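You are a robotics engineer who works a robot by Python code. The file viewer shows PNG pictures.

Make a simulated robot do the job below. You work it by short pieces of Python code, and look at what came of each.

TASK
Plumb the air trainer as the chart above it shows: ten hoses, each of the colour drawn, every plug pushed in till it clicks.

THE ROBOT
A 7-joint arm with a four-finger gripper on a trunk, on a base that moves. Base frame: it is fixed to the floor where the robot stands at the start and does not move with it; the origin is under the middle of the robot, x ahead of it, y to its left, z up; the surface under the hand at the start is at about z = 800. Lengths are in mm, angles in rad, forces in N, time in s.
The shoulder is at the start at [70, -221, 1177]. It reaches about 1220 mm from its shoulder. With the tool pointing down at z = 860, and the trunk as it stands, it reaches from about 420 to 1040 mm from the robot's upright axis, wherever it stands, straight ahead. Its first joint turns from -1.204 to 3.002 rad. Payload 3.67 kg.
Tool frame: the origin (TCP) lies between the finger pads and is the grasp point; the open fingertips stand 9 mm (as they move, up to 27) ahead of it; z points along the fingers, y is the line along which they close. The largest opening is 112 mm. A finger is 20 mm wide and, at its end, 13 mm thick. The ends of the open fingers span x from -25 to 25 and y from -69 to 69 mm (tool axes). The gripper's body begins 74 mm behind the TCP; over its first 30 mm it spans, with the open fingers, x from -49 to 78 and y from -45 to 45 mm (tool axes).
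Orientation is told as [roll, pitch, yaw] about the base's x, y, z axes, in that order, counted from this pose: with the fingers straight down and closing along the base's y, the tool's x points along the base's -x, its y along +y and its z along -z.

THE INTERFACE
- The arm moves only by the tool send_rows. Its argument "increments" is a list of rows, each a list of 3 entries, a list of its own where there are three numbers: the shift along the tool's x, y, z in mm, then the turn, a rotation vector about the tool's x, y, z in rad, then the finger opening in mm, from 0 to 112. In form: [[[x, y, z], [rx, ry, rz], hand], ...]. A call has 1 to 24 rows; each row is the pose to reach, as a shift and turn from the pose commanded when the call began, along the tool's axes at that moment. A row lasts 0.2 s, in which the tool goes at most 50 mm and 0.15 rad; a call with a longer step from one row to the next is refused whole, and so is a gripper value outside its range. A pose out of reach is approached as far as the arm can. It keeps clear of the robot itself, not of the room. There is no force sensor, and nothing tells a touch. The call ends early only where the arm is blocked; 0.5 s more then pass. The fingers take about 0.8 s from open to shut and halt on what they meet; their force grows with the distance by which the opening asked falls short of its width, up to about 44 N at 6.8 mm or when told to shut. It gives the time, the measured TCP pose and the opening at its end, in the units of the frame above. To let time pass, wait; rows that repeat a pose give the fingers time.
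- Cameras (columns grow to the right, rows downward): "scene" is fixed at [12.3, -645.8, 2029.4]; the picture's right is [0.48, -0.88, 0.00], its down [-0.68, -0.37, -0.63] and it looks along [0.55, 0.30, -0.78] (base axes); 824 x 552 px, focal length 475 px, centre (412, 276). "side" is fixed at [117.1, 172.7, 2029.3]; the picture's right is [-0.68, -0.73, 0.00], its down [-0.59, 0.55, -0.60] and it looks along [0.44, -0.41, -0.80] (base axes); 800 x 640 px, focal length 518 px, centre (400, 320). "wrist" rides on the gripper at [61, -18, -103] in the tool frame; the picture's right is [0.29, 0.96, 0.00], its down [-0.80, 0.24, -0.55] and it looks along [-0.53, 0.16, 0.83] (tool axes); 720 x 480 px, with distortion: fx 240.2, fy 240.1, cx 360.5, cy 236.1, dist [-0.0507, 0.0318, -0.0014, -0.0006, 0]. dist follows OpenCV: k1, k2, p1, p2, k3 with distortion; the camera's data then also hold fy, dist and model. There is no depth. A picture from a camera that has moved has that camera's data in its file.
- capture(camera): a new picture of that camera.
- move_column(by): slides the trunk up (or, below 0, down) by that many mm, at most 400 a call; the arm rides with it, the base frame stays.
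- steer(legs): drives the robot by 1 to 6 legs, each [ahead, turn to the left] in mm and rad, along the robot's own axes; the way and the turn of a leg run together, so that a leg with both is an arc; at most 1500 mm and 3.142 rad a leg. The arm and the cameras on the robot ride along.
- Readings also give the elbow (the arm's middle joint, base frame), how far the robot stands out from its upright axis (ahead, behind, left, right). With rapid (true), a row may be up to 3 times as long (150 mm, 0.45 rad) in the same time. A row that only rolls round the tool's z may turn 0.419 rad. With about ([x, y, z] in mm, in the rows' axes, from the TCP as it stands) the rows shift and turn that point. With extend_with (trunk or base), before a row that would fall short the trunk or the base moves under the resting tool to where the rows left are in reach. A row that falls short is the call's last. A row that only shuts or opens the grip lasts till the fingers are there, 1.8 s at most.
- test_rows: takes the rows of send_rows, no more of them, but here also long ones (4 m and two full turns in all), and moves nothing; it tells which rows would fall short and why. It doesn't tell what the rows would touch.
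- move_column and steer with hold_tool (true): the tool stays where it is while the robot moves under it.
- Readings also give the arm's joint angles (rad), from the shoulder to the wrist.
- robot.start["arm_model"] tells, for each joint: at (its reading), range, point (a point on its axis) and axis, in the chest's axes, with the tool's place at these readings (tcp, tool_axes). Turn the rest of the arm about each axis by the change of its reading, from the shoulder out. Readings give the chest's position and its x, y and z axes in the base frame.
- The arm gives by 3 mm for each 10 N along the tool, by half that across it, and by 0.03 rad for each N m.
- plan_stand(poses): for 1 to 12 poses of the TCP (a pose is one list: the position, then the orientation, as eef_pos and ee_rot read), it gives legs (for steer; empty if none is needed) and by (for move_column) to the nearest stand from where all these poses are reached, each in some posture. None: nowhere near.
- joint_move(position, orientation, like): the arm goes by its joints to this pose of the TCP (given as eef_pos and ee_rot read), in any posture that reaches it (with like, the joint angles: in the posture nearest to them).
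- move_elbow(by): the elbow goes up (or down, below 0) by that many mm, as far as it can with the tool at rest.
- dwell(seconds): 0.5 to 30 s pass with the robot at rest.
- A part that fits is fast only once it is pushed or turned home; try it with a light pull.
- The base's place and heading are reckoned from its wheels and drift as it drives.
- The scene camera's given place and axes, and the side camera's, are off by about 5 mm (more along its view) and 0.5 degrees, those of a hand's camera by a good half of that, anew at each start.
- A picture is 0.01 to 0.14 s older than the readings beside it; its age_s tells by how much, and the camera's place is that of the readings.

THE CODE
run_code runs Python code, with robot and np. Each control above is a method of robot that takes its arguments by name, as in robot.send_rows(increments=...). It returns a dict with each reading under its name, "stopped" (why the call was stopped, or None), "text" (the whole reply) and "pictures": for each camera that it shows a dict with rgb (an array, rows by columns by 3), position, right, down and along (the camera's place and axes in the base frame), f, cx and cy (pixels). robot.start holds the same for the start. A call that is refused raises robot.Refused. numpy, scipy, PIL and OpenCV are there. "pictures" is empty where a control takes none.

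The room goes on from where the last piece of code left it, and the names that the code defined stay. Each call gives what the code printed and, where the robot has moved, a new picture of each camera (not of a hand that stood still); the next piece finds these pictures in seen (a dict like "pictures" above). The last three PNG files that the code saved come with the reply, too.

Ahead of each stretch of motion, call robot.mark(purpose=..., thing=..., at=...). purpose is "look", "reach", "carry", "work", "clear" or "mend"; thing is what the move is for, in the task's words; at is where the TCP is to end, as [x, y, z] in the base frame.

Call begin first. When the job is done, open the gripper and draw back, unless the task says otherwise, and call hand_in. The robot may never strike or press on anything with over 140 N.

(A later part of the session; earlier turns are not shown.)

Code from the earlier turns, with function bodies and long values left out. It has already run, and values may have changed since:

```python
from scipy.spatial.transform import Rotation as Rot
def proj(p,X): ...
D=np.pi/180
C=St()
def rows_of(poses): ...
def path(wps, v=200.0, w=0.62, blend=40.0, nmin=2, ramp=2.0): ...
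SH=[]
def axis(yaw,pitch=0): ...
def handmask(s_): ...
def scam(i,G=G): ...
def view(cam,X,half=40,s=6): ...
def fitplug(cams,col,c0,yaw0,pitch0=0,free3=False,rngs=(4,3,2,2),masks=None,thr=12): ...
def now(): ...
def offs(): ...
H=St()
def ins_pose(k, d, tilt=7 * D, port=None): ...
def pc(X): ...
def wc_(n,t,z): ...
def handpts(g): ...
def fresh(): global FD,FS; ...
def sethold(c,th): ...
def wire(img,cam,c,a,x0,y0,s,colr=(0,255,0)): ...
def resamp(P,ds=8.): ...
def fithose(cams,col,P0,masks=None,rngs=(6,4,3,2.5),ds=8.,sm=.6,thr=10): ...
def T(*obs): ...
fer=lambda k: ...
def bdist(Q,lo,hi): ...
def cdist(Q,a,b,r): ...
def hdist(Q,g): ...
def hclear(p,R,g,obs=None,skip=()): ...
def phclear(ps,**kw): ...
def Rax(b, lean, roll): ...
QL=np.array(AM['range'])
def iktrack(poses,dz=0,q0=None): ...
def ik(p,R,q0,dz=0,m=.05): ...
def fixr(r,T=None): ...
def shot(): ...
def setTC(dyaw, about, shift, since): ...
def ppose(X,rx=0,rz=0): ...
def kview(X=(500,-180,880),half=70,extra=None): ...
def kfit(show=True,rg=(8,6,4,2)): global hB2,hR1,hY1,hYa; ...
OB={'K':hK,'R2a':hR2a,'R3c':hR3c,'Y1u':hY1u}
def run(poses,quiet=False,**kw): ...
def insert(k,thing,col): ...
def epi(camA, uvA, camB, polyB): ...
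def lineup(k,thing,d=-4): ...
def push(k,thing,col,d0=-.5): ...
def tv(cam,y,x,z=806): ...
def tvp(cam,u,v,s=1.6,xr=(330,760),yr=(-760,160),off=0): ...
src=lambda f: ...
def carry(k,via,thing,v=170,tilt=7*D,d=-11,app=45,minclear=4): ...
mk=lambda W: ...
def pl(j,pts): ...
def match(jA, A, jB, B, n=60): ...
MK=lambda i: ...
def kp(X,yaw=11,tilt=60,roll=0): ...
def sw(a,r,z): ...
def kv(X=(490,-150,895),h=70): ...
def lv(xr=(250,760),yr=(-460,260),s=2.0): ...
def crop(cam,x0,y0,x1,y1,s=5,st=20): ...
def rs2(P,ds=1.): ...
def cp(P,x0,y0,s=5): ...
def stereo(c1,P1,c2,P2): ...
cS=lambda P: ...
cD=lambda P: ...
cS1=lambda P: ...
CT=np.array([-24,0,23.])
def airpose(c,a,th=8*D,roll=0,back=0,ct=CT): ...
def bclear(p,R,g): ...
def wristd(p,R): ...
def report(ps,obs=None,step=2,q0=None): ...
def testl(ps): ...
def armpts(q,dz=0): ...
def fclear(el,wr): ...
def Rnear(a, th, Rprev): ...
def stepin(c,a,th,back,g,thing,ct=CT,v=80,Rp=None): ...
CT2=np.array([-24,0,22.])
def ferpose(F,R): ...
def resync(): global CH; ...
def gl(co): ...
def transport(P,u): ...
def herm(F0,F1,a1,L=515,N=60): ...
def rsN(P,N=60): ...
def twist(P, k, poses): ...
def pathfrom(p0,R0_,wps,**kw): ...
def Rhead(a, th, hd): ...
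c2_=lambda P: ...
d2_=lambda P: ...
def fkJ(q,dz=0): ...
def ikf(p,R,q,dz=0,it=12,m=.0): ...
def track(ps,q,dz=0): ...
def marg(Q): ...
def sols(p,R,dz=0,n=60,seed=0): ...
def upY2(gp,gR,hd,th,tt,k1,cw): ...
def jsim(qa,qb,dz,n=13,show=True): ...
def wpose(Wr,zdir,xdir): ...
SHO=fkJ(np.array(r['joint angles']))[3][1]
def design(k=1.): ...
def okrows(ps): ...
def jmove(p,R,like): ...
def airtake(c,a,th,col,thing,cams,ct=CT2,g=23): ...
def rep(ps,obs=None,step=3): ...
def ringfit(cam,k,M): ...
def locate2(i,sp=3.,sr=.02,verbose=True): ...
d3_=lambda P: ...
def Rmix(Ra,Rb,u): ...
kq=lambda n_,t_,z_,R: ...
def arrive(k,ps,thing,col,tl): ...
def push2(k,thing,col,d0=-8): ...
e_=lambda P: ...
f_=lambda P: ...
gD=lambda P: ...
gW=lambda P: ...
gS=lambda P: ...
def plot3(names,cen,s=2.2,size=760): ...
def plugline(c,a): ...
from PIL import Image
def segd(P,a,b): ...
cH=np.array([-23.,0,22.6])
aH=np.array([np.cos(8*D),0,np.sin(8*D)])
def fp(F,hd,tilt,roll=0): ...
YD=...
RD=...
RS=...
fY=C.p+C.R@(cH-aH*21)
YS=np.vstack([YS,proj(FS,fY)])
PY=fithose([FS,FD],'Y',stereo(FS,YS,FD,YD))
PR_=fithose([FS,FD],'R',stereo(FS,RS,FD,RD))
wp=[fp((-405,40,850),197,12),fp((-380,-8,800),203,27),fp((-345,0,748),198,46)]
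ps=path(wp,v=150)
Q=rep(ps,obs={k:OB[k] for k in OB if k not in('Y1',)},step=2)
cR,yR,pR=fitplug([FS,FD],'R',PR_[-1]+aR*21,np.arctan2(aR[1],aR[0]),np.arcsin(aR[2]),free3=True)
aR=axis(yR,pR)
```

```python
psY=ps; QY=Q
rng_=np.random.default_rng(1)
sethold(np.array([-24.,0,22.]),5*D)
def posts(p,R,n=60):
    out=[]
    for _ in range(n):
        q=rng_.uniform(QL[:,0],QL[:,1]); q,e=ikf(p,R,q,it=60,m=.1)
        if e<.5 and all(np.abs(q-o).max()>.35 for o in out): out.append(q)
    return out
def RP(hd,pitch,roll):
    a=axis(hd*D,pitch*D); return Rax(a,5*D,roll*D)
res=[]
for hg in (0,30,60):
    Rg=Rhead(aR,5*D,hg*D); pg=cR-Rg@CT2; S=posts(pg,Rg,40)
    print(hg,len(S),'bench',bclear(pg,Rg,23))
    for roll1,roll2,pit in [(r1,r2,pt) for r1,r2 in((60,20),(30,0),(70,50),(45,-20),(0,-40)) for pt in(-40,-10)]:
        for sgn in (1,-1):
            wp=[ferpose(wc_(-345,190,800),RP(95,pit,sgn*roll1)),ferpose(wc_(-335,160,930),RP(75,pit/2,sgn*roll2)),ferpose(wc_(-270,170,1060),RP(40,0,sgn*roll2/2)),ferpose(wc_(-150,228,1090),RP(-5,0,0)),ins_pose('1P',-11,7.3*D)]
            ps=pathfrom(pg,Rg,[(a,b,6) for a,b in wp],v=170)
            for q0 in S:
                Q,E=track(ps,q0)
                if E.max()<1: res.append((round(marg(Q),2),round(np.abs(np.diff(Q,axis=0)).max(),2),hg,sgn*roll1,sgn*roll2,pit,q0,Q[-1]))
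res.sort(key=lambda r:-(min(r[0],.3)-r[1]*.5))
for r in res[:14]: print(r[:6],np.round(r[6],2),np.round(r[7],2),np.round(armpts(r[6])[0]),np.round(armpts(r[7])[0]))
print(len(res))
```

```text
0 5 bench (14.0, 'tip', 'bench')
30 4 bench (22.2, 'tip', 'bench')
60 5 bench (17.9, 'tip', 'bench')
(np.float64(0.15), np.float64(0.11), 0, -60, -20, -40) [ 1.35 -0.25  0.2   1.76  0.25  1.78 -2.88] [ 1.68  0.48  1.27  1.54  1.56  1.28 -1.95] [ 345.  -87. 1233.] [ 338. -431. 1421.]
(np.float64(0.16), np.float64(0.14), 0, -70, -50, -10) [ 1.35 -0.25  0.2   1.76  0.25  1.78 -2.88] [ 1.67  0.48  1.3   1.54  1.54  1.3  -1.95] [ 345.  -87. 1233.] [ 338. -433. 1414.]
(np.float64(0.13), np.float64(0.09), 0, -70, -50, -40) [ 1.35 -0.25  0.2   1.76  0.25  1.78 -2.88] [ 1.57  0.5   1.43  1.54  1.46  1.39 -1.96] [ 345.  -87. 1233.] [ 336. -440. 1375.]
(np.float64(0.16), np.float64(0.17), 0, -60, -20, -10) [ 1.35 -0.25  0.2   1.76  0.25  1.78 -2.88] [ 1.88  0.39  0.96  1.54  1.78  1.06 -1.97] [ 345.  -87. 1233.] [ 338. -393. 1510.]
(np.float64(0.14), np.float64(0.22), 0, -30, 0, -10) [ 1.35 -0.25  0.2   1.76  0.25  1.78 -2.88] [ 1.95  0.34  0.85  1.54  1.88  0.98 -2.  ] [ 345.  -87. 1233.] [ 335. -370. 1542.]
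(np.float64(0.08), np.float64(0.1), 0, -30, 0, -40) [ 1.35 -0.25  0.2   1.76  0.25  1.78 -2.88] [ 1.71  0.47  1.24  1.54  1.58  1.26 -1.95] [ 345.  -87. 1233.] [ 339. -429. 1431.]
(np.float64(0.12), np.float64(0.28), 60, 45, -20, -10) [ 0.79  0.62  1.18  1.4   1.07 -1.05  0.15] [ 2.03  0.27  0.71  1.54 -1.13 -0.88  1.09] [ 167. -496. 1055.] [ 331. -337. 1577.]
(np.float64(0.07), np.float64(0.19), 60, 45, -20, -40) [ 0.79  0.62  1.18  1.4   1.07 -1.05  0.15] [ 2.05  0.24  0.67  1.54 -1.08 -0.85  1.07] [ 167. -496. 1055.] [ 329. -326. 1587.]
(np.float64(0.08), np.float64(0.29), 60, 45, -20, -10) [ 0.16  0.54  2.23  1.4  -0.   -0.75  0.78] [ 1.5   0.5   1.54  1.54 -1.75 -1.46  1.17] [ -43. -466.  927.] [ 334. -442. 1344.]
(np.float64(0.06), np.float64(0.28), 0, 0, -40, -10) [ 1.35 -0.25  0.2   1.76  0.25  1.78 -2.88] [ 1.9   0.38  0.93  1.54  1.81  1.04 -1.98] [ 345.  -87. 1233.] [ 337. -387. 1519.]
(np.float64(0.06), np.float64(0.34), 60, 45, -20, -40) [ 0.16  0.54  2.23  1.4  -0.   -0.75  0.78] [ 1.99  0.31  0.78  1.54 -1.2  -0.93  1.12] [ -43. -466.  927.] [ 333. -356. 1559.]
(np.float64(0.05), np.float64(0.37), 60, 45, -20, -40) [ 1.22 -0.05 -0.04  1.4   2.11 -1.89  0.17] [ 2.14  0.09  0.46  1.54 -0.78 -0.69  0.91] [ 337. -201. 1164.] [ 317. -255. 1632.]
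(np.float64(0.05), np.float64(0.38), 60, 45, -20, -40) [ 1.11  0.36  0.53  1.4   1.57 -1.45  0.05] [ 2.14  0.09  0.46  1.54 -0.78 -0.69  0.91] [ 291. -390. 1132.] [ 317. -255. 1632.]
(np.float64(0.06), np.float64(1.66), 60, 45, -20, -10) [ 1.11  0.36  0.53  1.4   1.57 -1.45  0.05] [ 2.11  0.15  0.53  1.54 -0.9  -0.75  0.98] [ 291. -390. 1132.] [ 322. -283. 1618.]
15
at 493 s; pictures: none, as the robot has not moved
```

```python
def seqR(hg,r1=-60,r2=-20,pit=-40):
    Rg=Rhead(aR,5*D,hg*D); pg=cR-Rg@CT2
    pe,Re,_=psY[-1]
    Rm=Rmix(Re,Rg,.5) if 'Rmix' in globals() else None
    ap=[(pe-Re[:,2]*45,Re,24),(wc_(-420,130,760),Rm,24),(pg-Rg[:,2]*55,Rg,23),(pg,Rg,23)]
    wp=[ferpose(wc_(-345,190,800),RP(95,pit,r1)),ferpose(wc_(-335,160,930),RP(75,pit/2,r2)),ferpose(wc_(-270,170,1060),RP(40,0,r2/2)),ferpose(wc_(-150,228,1090),RP(-5,0,0)),ins_pose('1P',-11,7.3*D)]
    return ap,[(a,b,6) for a,b in wp]
for hg in (-25,-10,5):
    ap,wp=seqR(hg)
    a1=pathfrom(psY[-1][0],psY[-1][1],ap,v=190); a2=pathfrom(ap[-1][0],ap[-1][1],wp,v=170)
    rows=[psY[3],psY[6],psY[-1]]+a1[::-1][::3][::-1]+a2[::-1][::3][::-1]
    print(hg,len(a1),len(a2),len(rows),bclear(*ap[-1])); t=robot.test_rows(increments=rows_of(rows))['text']; print(t[:600])
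    Q,E=track(a1+a2,QY[-1]); print(E.max().round(1),np.round(Q[len(a1)-1],2),np.round(armpts(Q[len(a1)-1])[0]),np.round(Q[-1],2))
```

```text
-25 24 29 21 (9.0, 'tip', 'bench')
every row is in reach
0.0 [ 1.4  -0.27  0.36  1.7   0.72  1.66 -2.95] [ 348.  -72. 1260.] [ 1.78  0.45  1.13  1.54  1.66  1.18 -1.95]
-10 25 29 22 (10.7, 'tip', 'bench')
every row is in reach
0.0 [ 1.36 -0.23  0.3   1.75  0.42  1.74 -2.93] [ 349.  -92. 1241.] [ 1.69  0.48  1.26  1.54  1.57  1.27 -1.95]
5 26 30 22 (16.1, 'tip', 'bench')
every row is in reach
0.0 [ 1.33 -0.22  0.18  1.75  0.12  1.81 -2.9 ] [ 346. -103. 1224.] [ 1.63  0.49  1.35  1.54  1.51  1.33 -1.95]
at 493 s; pictures: scene, wrist, side
```

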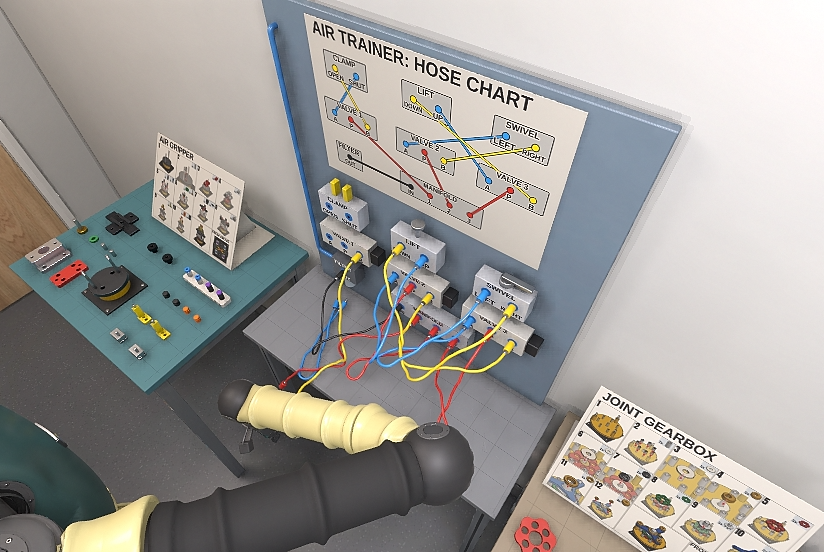

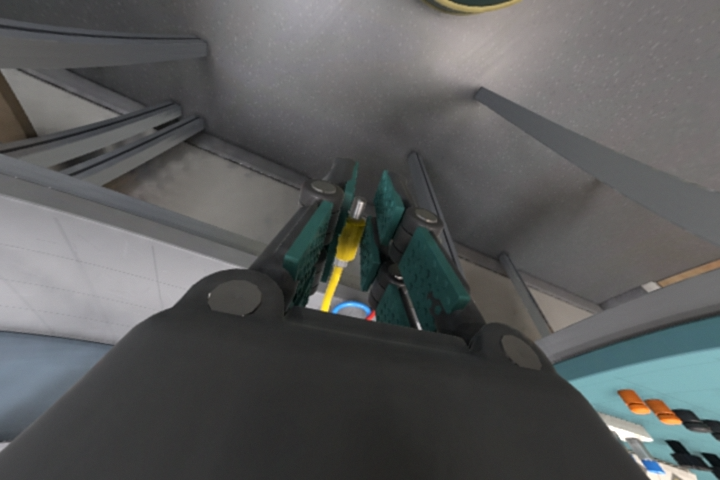

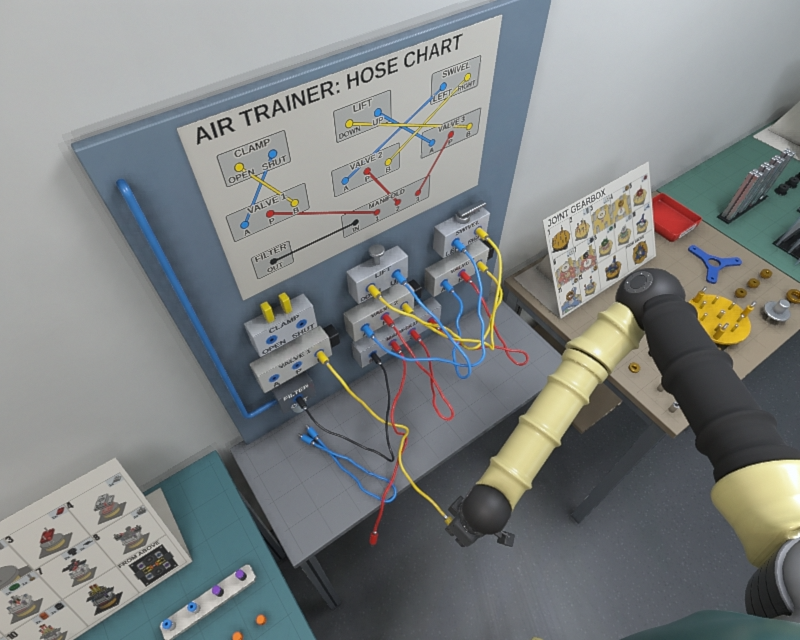

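```python
robot.mark(purpose='work',thing='yellow hose from 1B: lay its tail to the right of the red hose',at=psY[-1][0].tolist())
run(psY); shot(); fresh()
Image.fromarray(crop(FD,300,340,520,600,s=4)).save('b.png')
Image.fromarray(crop(FS,240,250,440,460,s=4)).save('a.png')
```

```text
t 495.1 pos [ 288.14 -259.02  731.9 ] err [-1.13 -0.04  1.73] rot err deg [ 0.08  0.14 -0.06] gap 15.9 stopped None q [0.951, 1.063, 1.03, 2.065, -0.473, 0.845, -1.274] elbow [  78. -661. 1204.]
at 495 s; pictures: scene, wrist, side, b.png, a.png
```

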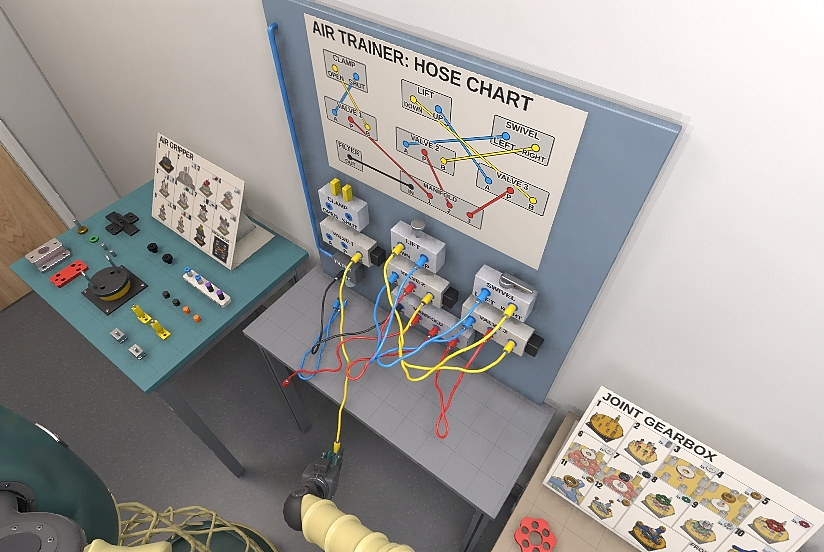

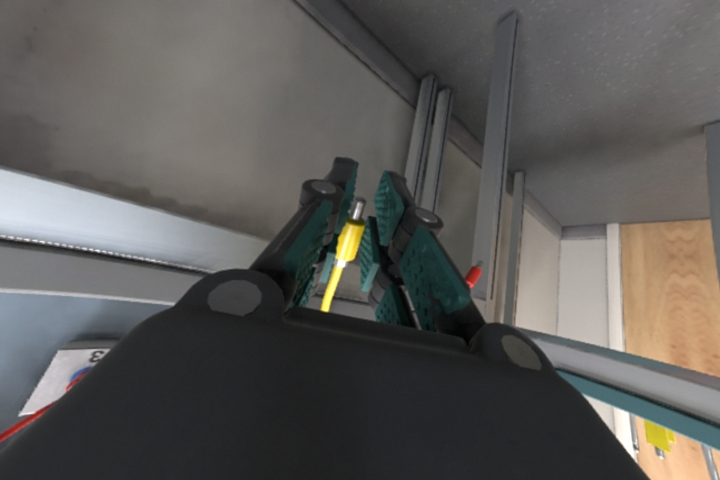

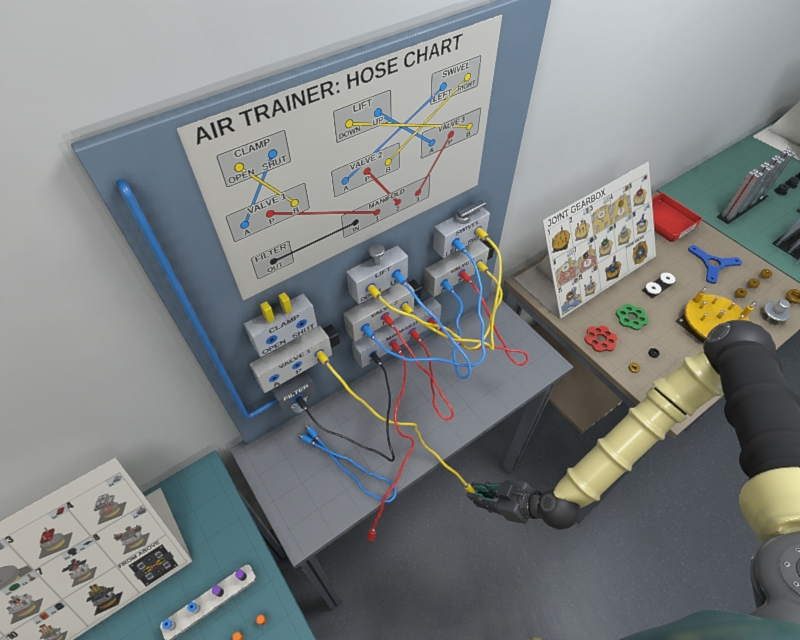

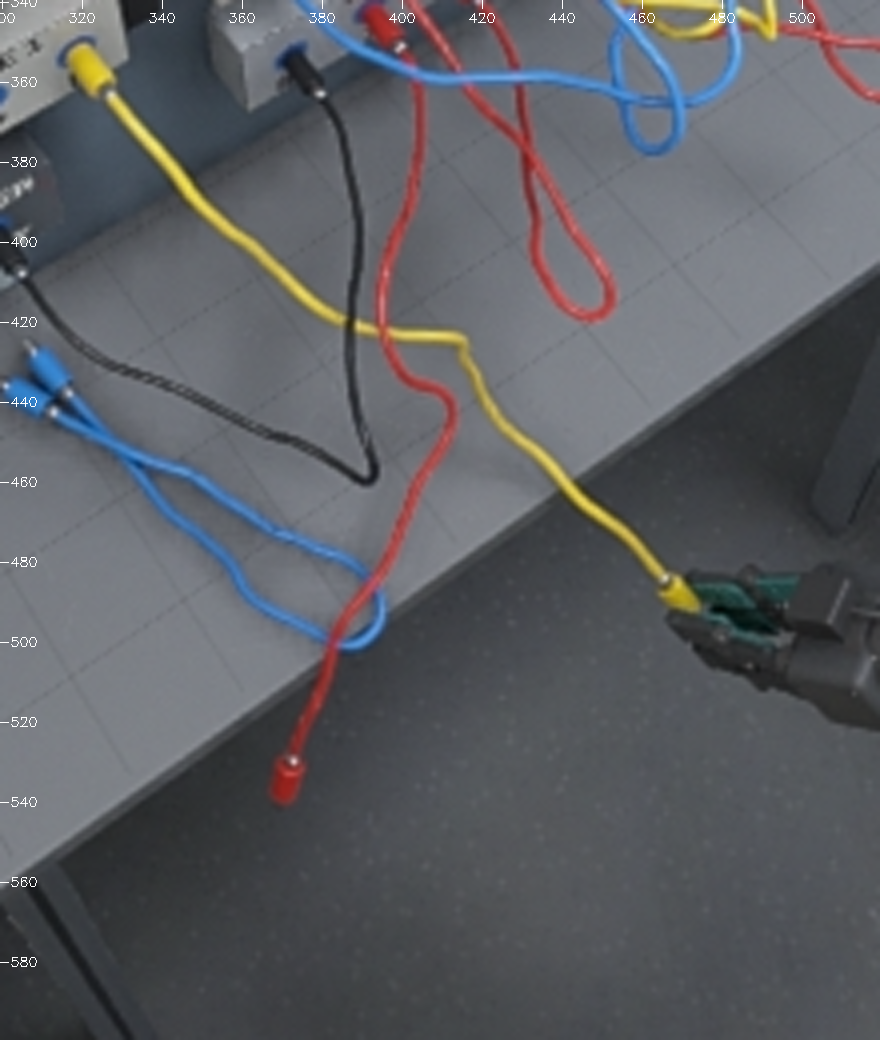

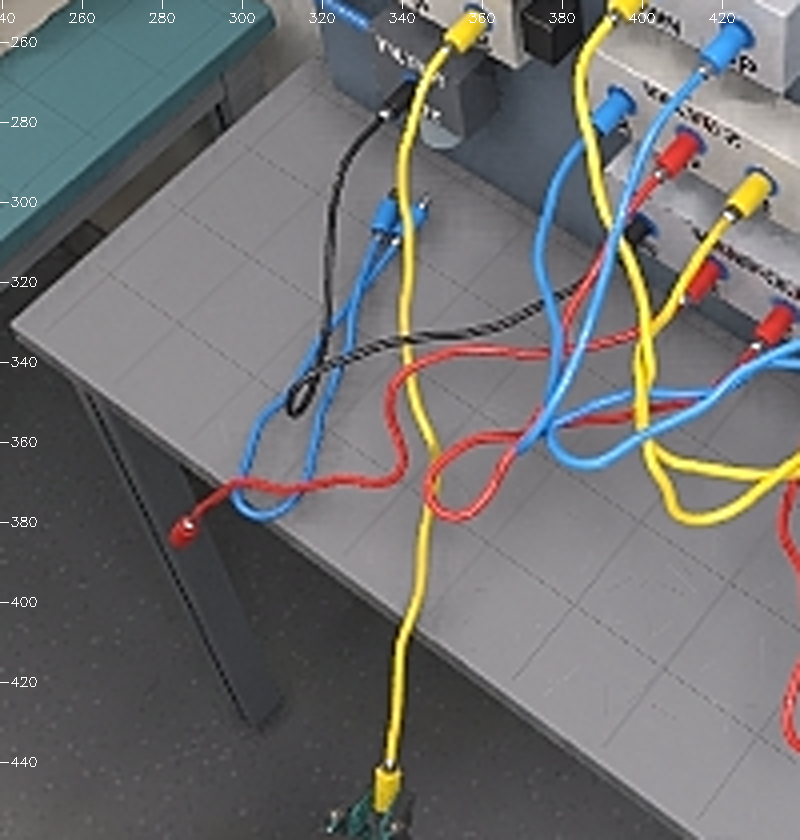

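```python
RD=cp([(400,47),(419,95),(415,180),(392,245),(381,305),(388,355),(410,382),(440,392),(452,415),(435,455),(410,505),(380,575),(340,630),(320,700),(293,760)],300,340,4)
RS=cp([(684,300),(650,332),(580,352),(510,353),(450,352),(408,370),(392,410),(399,445),(402,470),(385,483),(340,481),(290,488),(240,482),(210,500),(188,523)],240,250,4)
YD=cp([(108,95),(160,160),(200,210),(255,252),(310,305),(350,325),(400,334),(455,339),(468,360),(490,408),(540,460),(580,505),(620,528),(665,580)],300,340,4)
YS=cp([(446,52),(415,100),(403,170),(408,250),(405,330),(412,395),(430,440),(432,490),(424,550),(418,610),(400,660),(396,720),(390,765)],240,250,4)
OB['Y1']=PY=fithose([FS,FD],'Y',stereo(FS,YS,FD,YD)); OB['R1']=PR_=fithose([FS,FD],'R',stereo(FS,RS,FD,RD))
for k in ['Y1','R1']: print(k, np.round(pc(resamp(OB[k],30.))).astype(int).tolist())
aR=PR_[-1]-PR_[-3]; aR/=np.linalg.norm(aR)
cR,yR,pR=fitplug([FS,FD],'R',PR_[-1]+aR*21,np.arctan2(aR[1],aR[0]),np.arcsin(aR[2]),free3=True); aR=axis(yR,pR); print(pc(cR),aR)
for hg in (0,10,20):
    Rg=Rhead(aR,5*D,hg*D); pg=cR-Rg@CT2; pe,Re=C.p,C.R
    ap=[(pe-Re[:,2]*40,Re,30),(wc_(-415,135,750),Rmix(Re,Rg,.55),24),(pg-Rg[:,2]*55,Rg,23)]
    a1=path(ap,v=190); Q,E=track(a1+pathfrom(*ap[-1][:2],[(pg,Rg,23)]),np.array(C.last['joint angles']))
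    print(hg,len(a1),bclear(pg,Rg,23),E.max().round(1),np.round(Q[-1],2),np.round(armpts(Q[-1])[0]),np.round(armpts(Q[-1])[1]),min(fclear(*armpts(q)) for q in Q),np.abs(np.diff(Q,axis=0)).max().round(2))
```

```text
hose Y N 66 seen [65, 65] len 515
hose R N 67 seen [64, 64] len 524
Y1 [[-35, 176, 1075], [-63, 171, 1064], [-86, 164, 1046], [-105, 157, 1024], [-119, 145, 1000], [-133, 134, 976], [-152, 124, 954], [-172, 107, 940], [-191, 84, 933], [-203, 62, 918], [-210, 56, 890], [-223, 53, 863], [-241, 47, 840], [-262, 35, 821], [-287, 29, 804], [-309, 17, 787], [-327, 7, 766], [-345, -1, 742]]
R1 [[-34, -14, 950], [-63, -11, 945], [-89, 5, 943], [-112, 26, 942], [-132, 49, 945], [-151, 73, 949], [-173, 93, 944], [-197, 101, 927], [-210, 87, 903], [-225, 80, 879], [-237, 104, 864], [-248, 129, 851], [-261, 152, 836], [-268, 180, 824], [-276, 202, 805], [-285, 218, 780], [-289, 233, 754], [-295, 250, 729]]
plug [412.28  -1.19 711.89] yaw 112.4 pitch -60.7 n [26, 26] rms 0.28
[[-296.93  252.45  711.89]] [-0.19  0.45 -0.87]
0 23 (7.1, 'tip', 'bench') 0.0 [ 1.36 -0.12  0.31  1.77  0.14  1.72 -2.95] [ 359. -150. 1234.] [187. -12. 807.] (43, 'B2') 0.13
10 24 (6.0, 'tip', 'bench') 0.0 [ 1.33 -0.11  0.24  1.76 -0.06  1.75 -2.93] [ 356. -158. 1223.] [185. -53. 786.] (41, 'B2') 0.11
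20 24 (8.5, 'tip', 'bench') 0.0 [ 1.31 -0.09  0.17  1.72 -0.29  1.79 -2.92] [ 353. -172. 1209.] [192. -94. 763.] (39, 'B2') 0.13
at 495 s; pictures: none, as the robot has not moved
```

```python
def carryR(r1=-60,r2=-25,pit=-40):
    wp=[ferpose(wc_(-335,235,760),RP(105,-58,r1-10)),ferpose(wc_(-360,190,840),RP(100,pit,r1)),ferpose(wc_(-350,155,950),RP(80,pit/2,r2)),ferpose(wc_(-280,175,1065),RP(42,0,r2/2)),ferpose(wc_(-150,228,1088),RP(-5,0,0)),ins_pose('1P',-11,7.3*D)]
    return [(a,b,6) for a,b in wp]
for hg in (0,15,30):
    Rg=Rhead(aR,5*D,hg*D); pg=cR-Rg@CT2; pe,Re=C.p,C.R
    r0=[r for r in np.arange(-180,180,1.) if Rot.from_matrix(Rax(aR,5*D,r*D).T@Rg).magnitude()<.012]
    ap=[(pe-Re[:,2]*40,Re,30),(wc_(-415,135,750),Rmix(Re,Rg,.55),24),(pg-Rg[:,2]*55,Rg,23)]
    a1=path(ap,v=190)+pathfrom(*ap[-1][:2],[(pg,Rg,23)]); a2=pathfrom(pg,Rg,carryR(),v=170)
    Q,E=track(a1+a2,np.array(C.last['joint angles']))
    print(hg,r0,len(a1),len(a2),bclear(pg,Rg,23),E.max().round(1),np.round(Q[len(a1)-1],2),np.round(Q[-1],2),min(fclear(*armpts(q)) for q in Q),np.abs(np.diff(Q,axis=0)).max().round(2))
    rows=a1[::-1][::3][::-1]+a2[::-1][::3][::-1]; print(robot.test_rows(increments=rows_of(rows))['text'][:300])
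P_,r_,nm_=handpts(23); k=[i for i,n in enumerate(nm_) if n=='tip']; print(P_[k].min(0),P_[k].max(0),np.array(r_)[k].max())
```

```text
0 [np.float64(-62.0)] 26 30 (7.1, 'tip', 'bench') 0.0 [ 1.36 -0.12  0.31  1.77  0.14  1.72 -2.95] [ 1.59  0.5   1.41  1.54  1.47  1.37 -1.96] (43, 'B2') 0.13
every row is in reach
15 [np.float64(-79.0), np.float64(-78.0)] 27 31 (6.8, 'tip', 'bench') 0.0 [ 1.32 -0.1   0.21  1.74 -0.17  1.77 -2.93] [ 1.54  0.5   1.49  1.54  1.43  1.42 -1.96] (42, 'B2') 0.12
every row is in reach
30 [np.float64(-96.0)] 28 33 (12.7, 'tip', 'bench') 0.1 [ 1.28 -0.07  0.1   1.65 -0.49  1.82 -2.91] [ 1.53  0.5   1.5   1.54  1.42  1.43 -1.96] (38, 'B2') 0.15
every row is in reach
[-25.   -24.5   25.89] [25.   24.5  25.89] 0.0
at 495 s; pictures: scene, wrist, side
```

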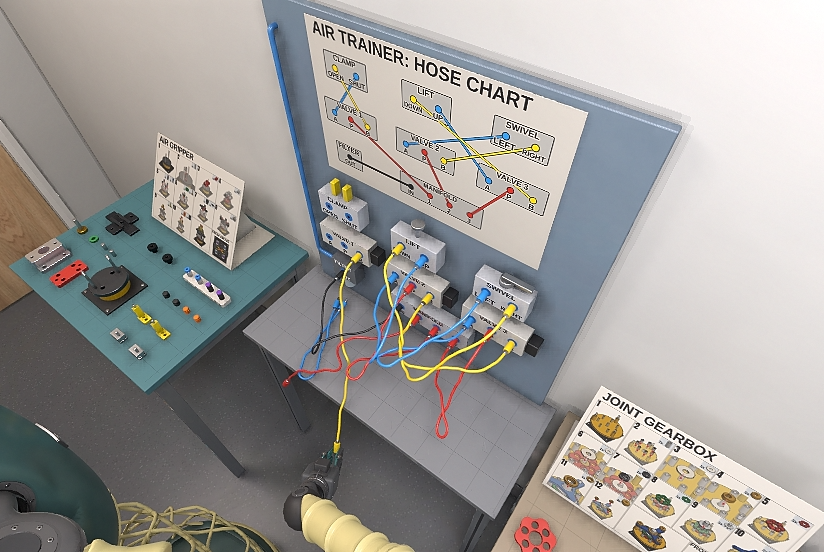

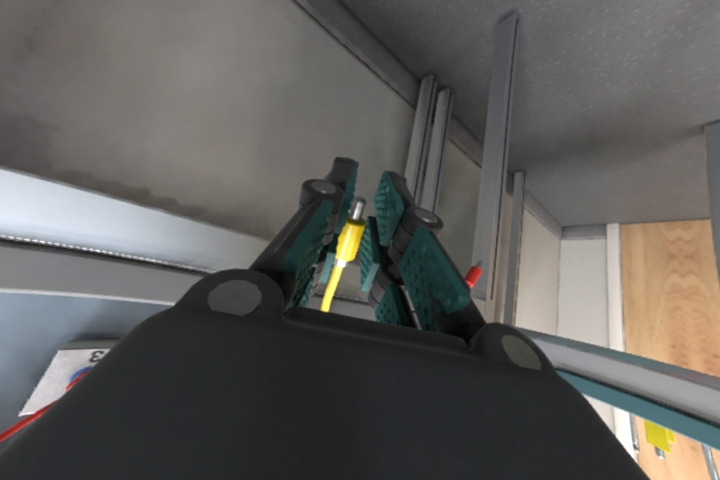

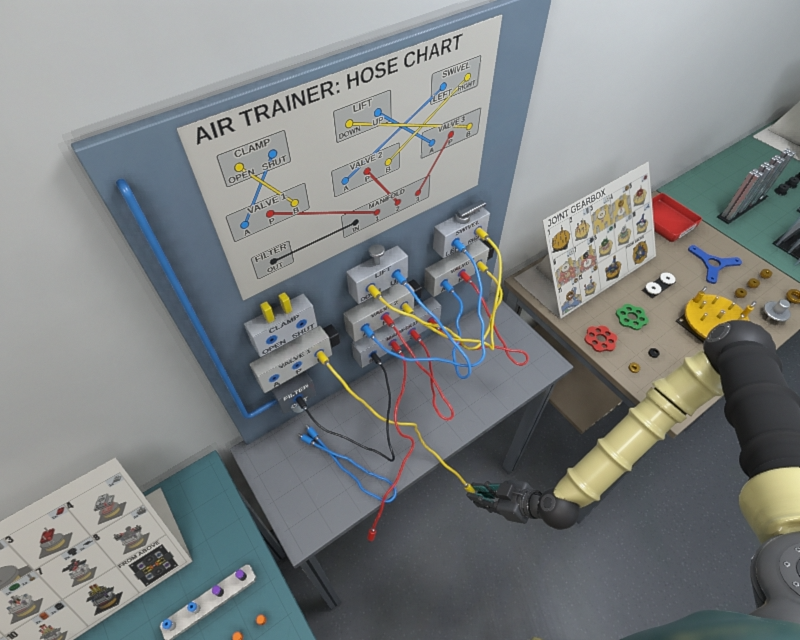

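```python
Rg=Rhead(aR,5*D,15*D); pg=cR-Rg@CT2; pe,Re=C.p.copy(),C.R.copy()
robot.mark(purpose='clear',thing='free plug of the yellow hose from 1B',at=(pe-Re[:,2]*40).tolist())
run([(pe,Re,16),(pe,Re,30)],quiet=True)
ap=[(pe-Re[:,2]*45,Re,30),(wc_(-415,135,750),Rmix(Re,Rg,.55),24),(pg-Rg[:,2]*55,Rg,23)]
a1=path(ap,v=190,w=.58)
robot.mark(purpose='reach',thing='free plug of the red hose from manifold 1',at=pg.tolist())
run(a1); shot(); fresh(); W1=scam(len(SH)-1)
cR2,yR,pR=fitplug([FS,FD,W1],'R',cR,yR,pR,free3=True,masks=[None,None,handmask(SH[-1])]); print(pc(cR2),cR2-cR,offs())
Image.fromarray(view(W1,cR2,70,6)[0]).save('a.png')
```

```text
t 501.0 pos [338.06 -39.82 745.7 ] err [ 0.69 -0.05 -0.68] rot err deg [-0.02 -0.13  0.13] gap 23.7 stopped None q [1.232, 0.099, 0.361, 1.833, -0.361, 1.838, -3.009] elbow [ 340. -264. 1182.]
t 502.0 pos [346.82 -30.79 746.  ] err [1.35 0.18 0.13] rot err deg [-0.01  0.25  0.07] gap 23.7 stopped None q [1.279, -0.026, 0.246, 1.819, -0.26, 1.855, -3.011] elbow [ 351. -199. 1201.]
plug [406.46   0.23 704.37] yaw 115.4 pitch -65.1 n [7, 25, 8] rms 0.50
[[-302.88  253.1   704.37]] [-5.82  1.42 -7.53] (array([ 0.45,  0.17, -0.16]), array([-0.,  0.,  0.]))
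at 502 s; pictures: scene, wrist, side, a.png
```

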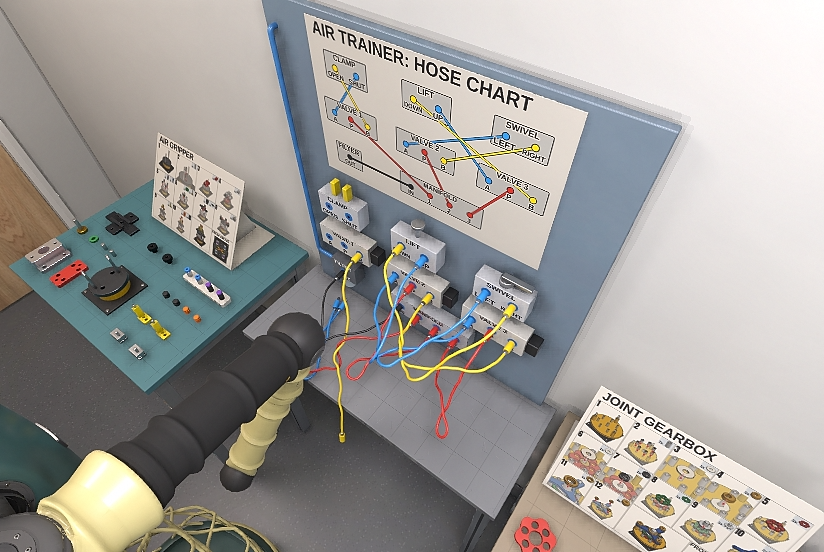

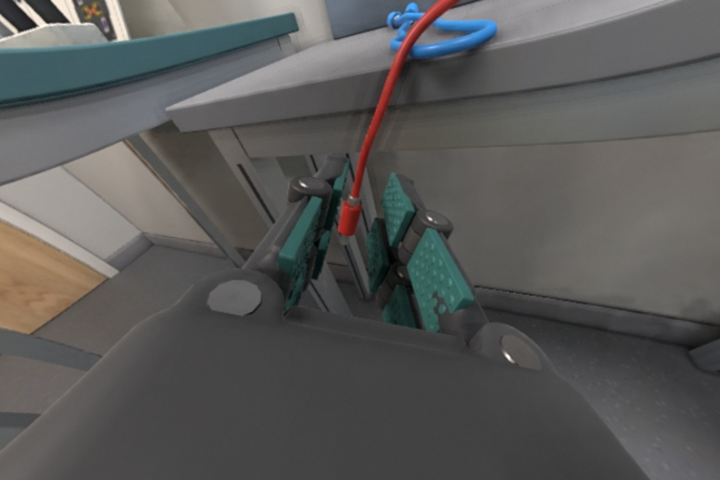

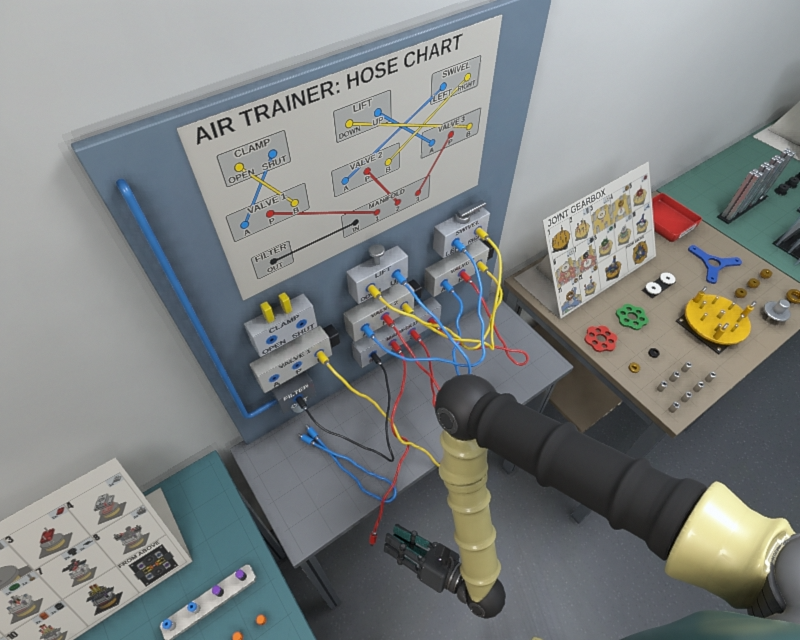

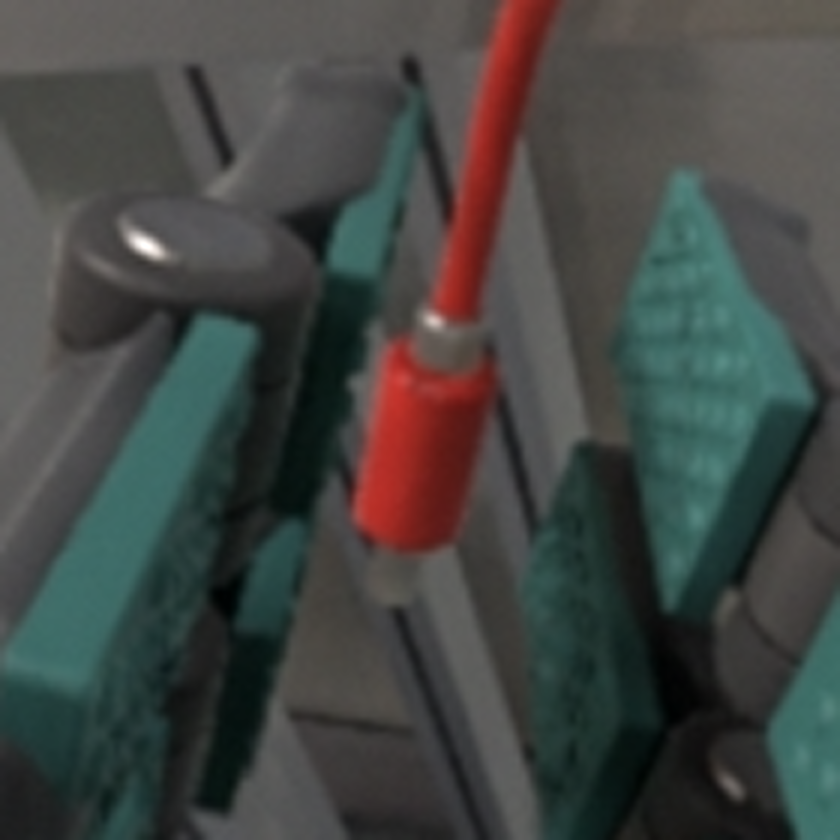

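```python
x0,y0,s=view(W1,cR2,70,6)[1]
uW=cp([(428,448)],x0,y0,s)[0]
cR2,yR,pR=fitplug([FD,W1],'R',cR2,yR,pR,free3=True,rngs=(6,4,3,2,2),masks=[None,handmask(SH[-1])]); print(pc(cR2),cR2-cR, proj(W1,cR2),uW)
a_=axis(yR,pR); p,R=now(); print(R.T@(cR2-p),R.T@a_)
Image.fromarray(np.hstack([wire(W1,cR2,a_,half=50,s=6) if False else view(W1,cR2,50,6)[0],view(FD,cR2,25,12)[0]])).save('a.png')
```

```text
plug [405.96   1.3  701.98] yaw 117.1 pitch -64.7 n [23, 16] rms 0.24
[[-303.52  254.1   701.98]] [-6.32  2.49 -9.91] [349.21 217.35] [349.83 218.17]
[-34.87   1.59  73.  ] [-0.99  0.08  0.07]
at 502 s; pictures: a.png
```

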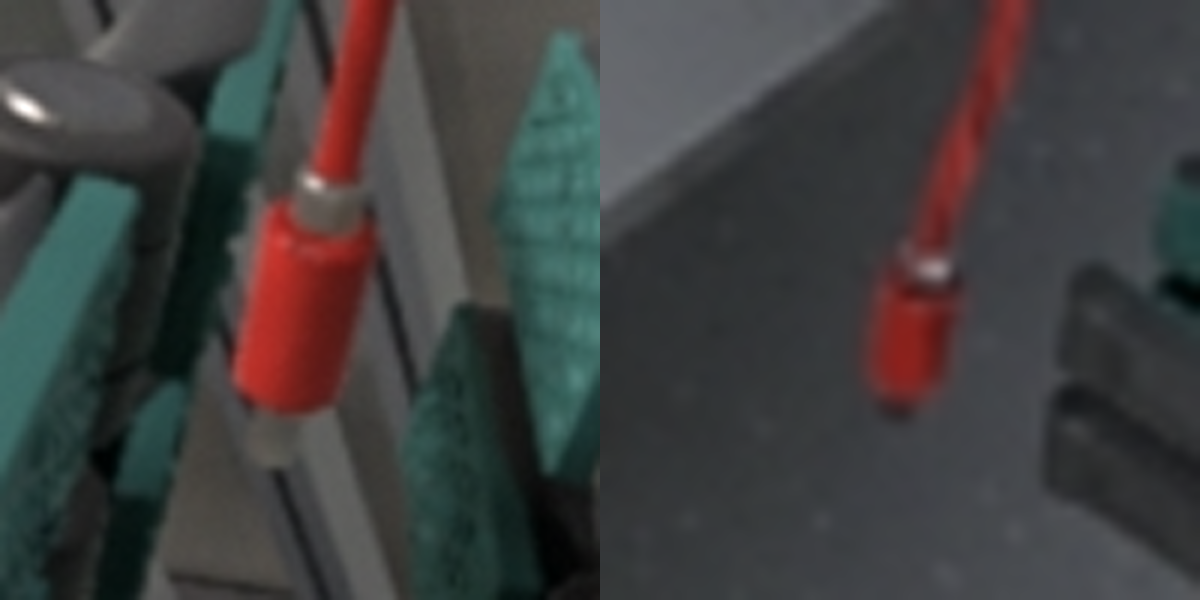

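```python
cR=cR2; aR=axis(yR,pR)
Rg=Rnear(aR,5*D,C.R); pg=cR-Rg@CT2
a1=path([(pg,Rg,23)],v=70); a2=pathfrom(pg,Rg,carryR(-65),v=170)
print(bclear(pg,Rg,23)); assert okrows(a1+a2)
airtake(cR,aR,5*D,'R','free plug of the red hose from manifold 1',[W1])
```

```text
(19.2, 'tip', 'bench')
every row is in reach
clear (306.8, 'tip', 'bowl', 5) (19.2, 'tip', 'bench')
t 503.7 pos [391.66 -13.91 728.1 ] err [ 0.09 -0.86  0.43] rot err deg [ 0.07 -0.15 -0.  ] gap 23.7 stopped None q [1.309, -0.154, 0.155, 1.717, -0.119, 1.765, -2.948] elbow [ 347. -136. 1217.]
plug [405.2    0.96 702.44] yaw 115.3 pitch -64.8 n [25, 25] rms 0.23
before closing, in tool [-24.53  -0.1   21.54] [-1.    0.    0.09]
t 504.6 pos [391.96 -14.21 727.6 ] err [ 0.39 -1.16 -0.07] rot err deg [ 0.12 -0.12  0.06] gap 15.7 stopped None q [1.307, -0.154, 0.155, 1.716, -0.119, 1.763, -2.946] elbow [ 346. -141. 1218.]
held [-23.8   0.   21.6] 5.139278470371958
in hand [-25.01  21.55] angle 5.2 [-0.12  0.11 -0.02 -0.07  0.02 -0.41]
at 505 s; pictures: scene, wrist, side, a.png
```

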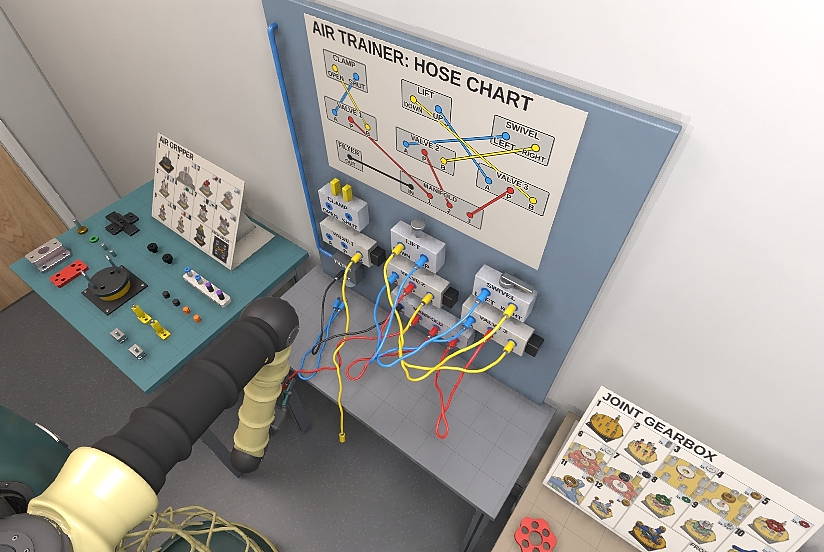

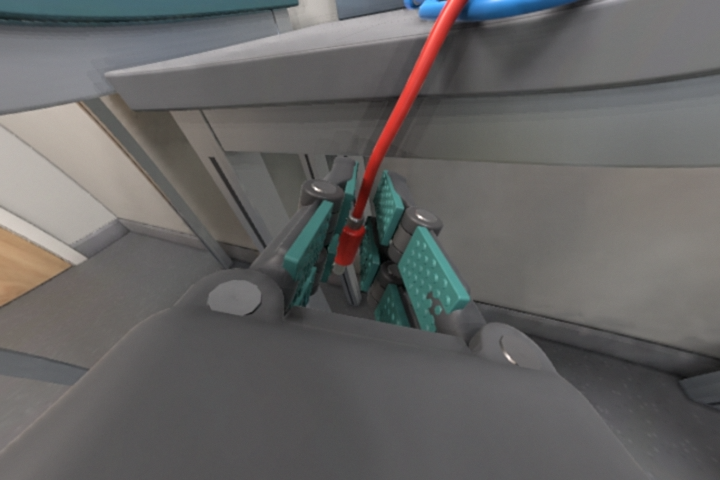

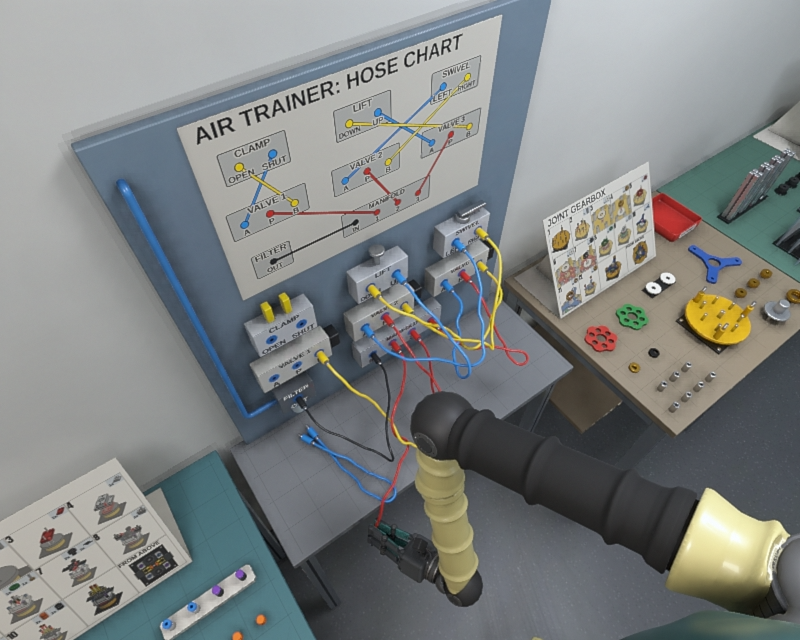

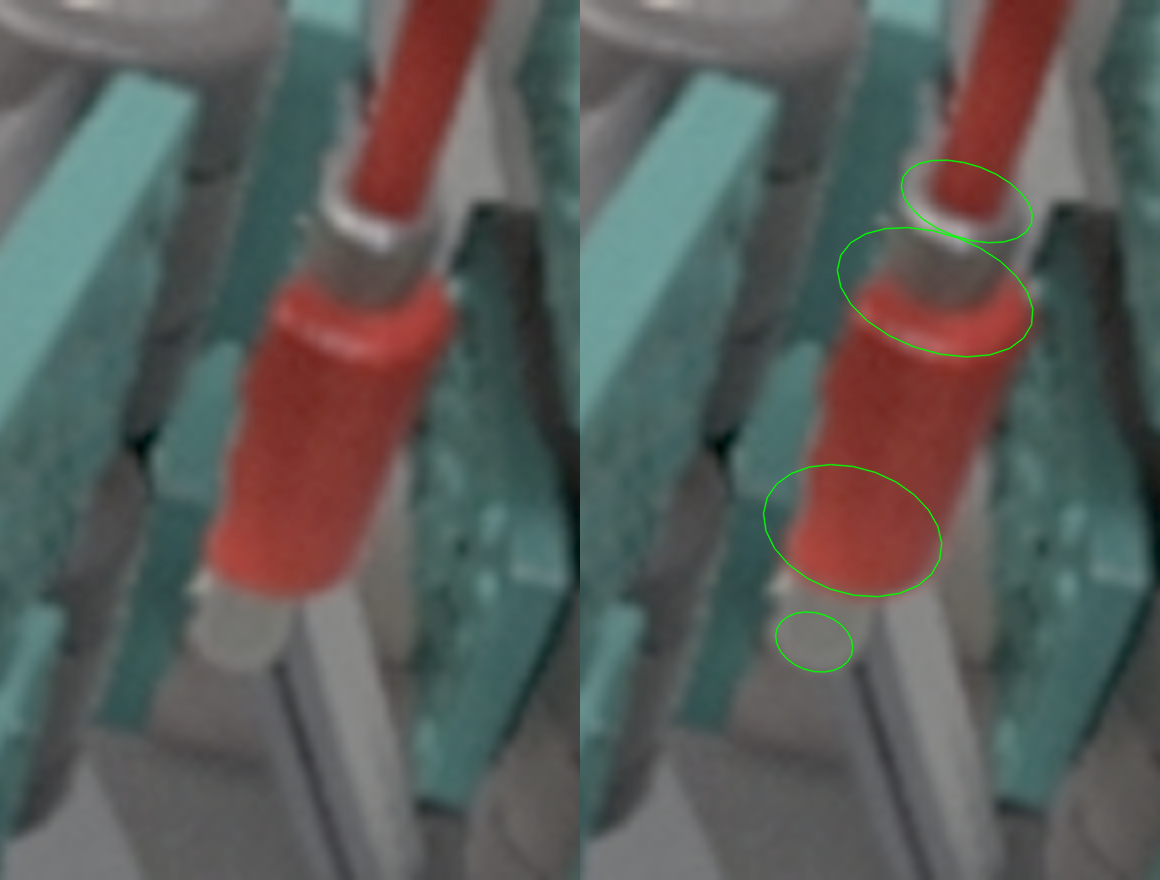

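```python
tl=7.3*D
wp=[ferpose(wc_(-340,243,752),RP(112,-58,-76)),ferpose(wc_(-375,210,840),RP(102,-40,-62)),ferpose(wc_(-365,190,950),RP(80,-18,-28)),ferpose(wc_(-290,205,1062),RP(42,0,-12)),ferpose(wc_(-160,228,1086),RP(-3,1,0)),ins_pose('1P',-45,tl),ins_pose('1P',-11,tl)]
ps=path([(a,b,6) for a,b in wp],v=165,w=.56)
Q=rep(ps,obs={k:OB[k] for k in OB if k!='R1'},step=3); okrows(ps)
print([ (fclear(*armpts(q))[0],round(np.linalg.norm(armpts(q)[1]-SHO)),round(np.linalg.norm(P[0]+P[1]@(H.c-H.a*21)-fer('M1')))) for q,P in list(zip(Q,ps))[::3]])
```

```text
[381. -13. 736.] [ 1.32 -0.15  0.17  1.77 -0.11  1.79 -2.93] 0.0 [ 352. -141. 1218.] (50.2, 'tip', 'B1') (22.9, 'tip', 'bench')
[337. -20. 793.] [ 1.38 -0.05  0.33  1.98 -0.03  1.87 -2.84] 0.0 [ 366. -183. 1247.] (46.5, 'tip', 'B1') (58.1, 'tip', 'bench')
[315. -35. 851.] [ 1.44  0.09  0.51  2.15  0.13  1.87 -2.76] 0.0 [ 374. -250. 1280.] (84.5, 'tip', 'B1') (94.0, 'tip', 'bench')
[318. -42. 894.] [ 1.49  0.23  0.72  2.24  0.36  1.77 -2.72] 0.0 [ 371. -318. 1310.] (104.9, 'tip', 'B1') (114.1, 'tip', 'bench')
[323. -48. 936.] [ 1.52  0.36  0.92  2.28  0.63  1.68 -2.7 ] 0.0 [ 357. -381. 1333.] (109.9, 'tip', 'K') (138.9, 'tip', 'bench')
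[335. -53. 978.] [ 1.55  0.48  1.09  2.27  0.91  1.61 -2.66] 0.0 [ 339. -433. 1349.] (112.7, 'tip', 'K') (168.8, 'tip', 'bench')
[ 366.  -52. 1023.] [ 1.55  0.56  1.24  2.22  1.07  1.57 -2.53] 0.0 [ 322. -469. 1358.] (114.9, 'tip', 'K') (200.0, 'tip', 'bench')
[ 398.  -50. 1068.] [ 1.56  0.62  1.37  2.17  1.22  1.53 -2.38] 0.0 [ 306. -496. 1365.] (133.8, 'tip', 'K') (241.8, 'tip', 'bench')
[ 446.  -48. 1088.] [ 1.54  0.62  1.45  2.05  1.31  1.52 -2.2 ] 0.0 [ 305. -498. 1362.] (134.1, 'tip', 'Y1') (257.8, 'tip', 'bench')
[ 500.  -45. 1098.] [ 1.52  0.6   1.51  1.91  1.37  1.5  -2.01] 0.0 [ 310. -488. 1355.] (97.0, 'tip', 'Y1') (268.6, 'tip', 'bench')
[ 565.  -45. 1099.] [ 1.51  0.56  1.54  1.74  1.4   1.48 -1.88] 0.0 [ 320. -471. 1348.] (59.2, 'tip', 'Y1') (270.8, 'tip', 'bench')
[ 638.  -54. 1091.] [ 1.5   0.51  1.54  1.54  1.39  1.45 -1.97] 0.0 [ 334. -443. 1344.] (35.2, 'tip', 'Y1') (262.0, 'tip', 'bench')
rows 34 margin 0.07 max step 0.1 panel (31.0, 'bulge', 'top', 33) hose (35.2, 'tip', 'Y1', 33) bench (22.9, 'tip', 'bench')
every row is in reach
[(143, 692, 440), (124, 613, 436), (108, 540, 422), (113, 503, 407), (129, 487, 396), (144, 491, 385), (156, 510, 368), (167, 534, 359), (160, 583, 338), (149, 640, 319), (134, 703, 298), (116, 770, 280)]
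at 505 s; pictures: scene, wrist, side
```

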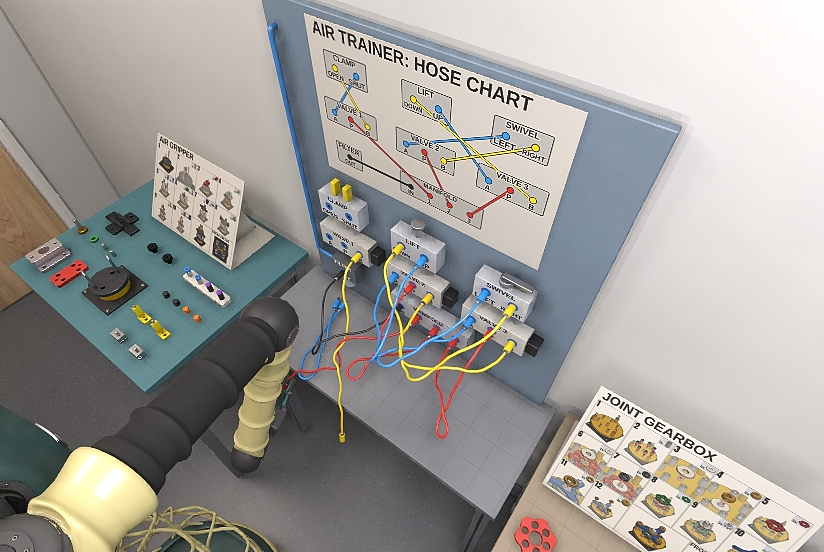

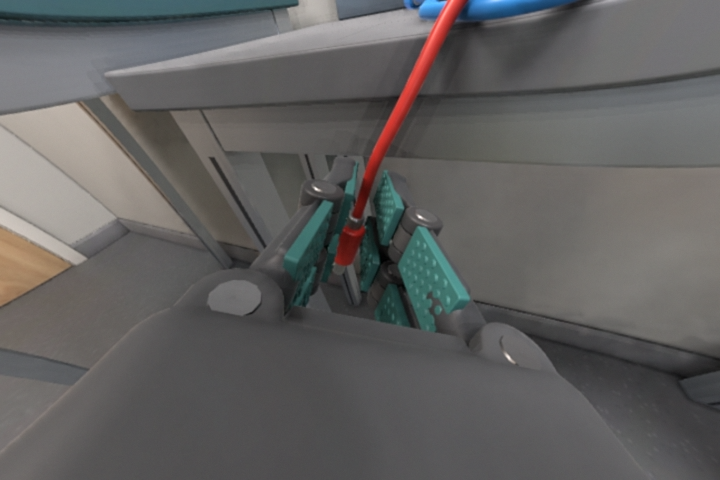

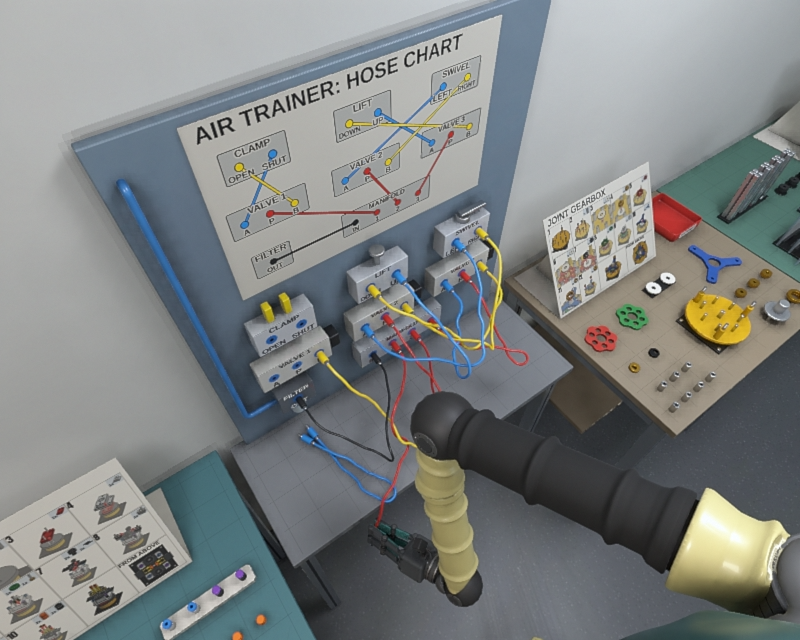

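```python
w1=wp[:3]+[ferpose(wc_(-335,196,1010),RP(62,-9,-20))]
ps=path([(a,b,6) for a,b in w1],v=165,w=.56)
robot.mark(purpose='carry',thing='red hose plug to valve 1 port P',at=ins_pose('1P',-11,tl)[0].tolist())
run(ps); shot(); fresh()
Image.fromarray(crop(FD,280,330,500,580,s=4)).save('b.png')
Image.fromarray(crop(FS,240,250,440,460,s=4)).save('a.png')
```

```text
t 509.0 pos [ 361.51  -52.83 1030.  ] err [ 1.51 -1.17  1.26] rot err deg [-0.04  0.06 -0.  ] gap 16.1 stopped None q [1.799, 0.452, 0.995, 2.218, 1.206, 1.342, -2.443] elbow [ 334. -421. 1474.]
at 509 s; pictures: scene, wrist, side, b.png, a.png
```

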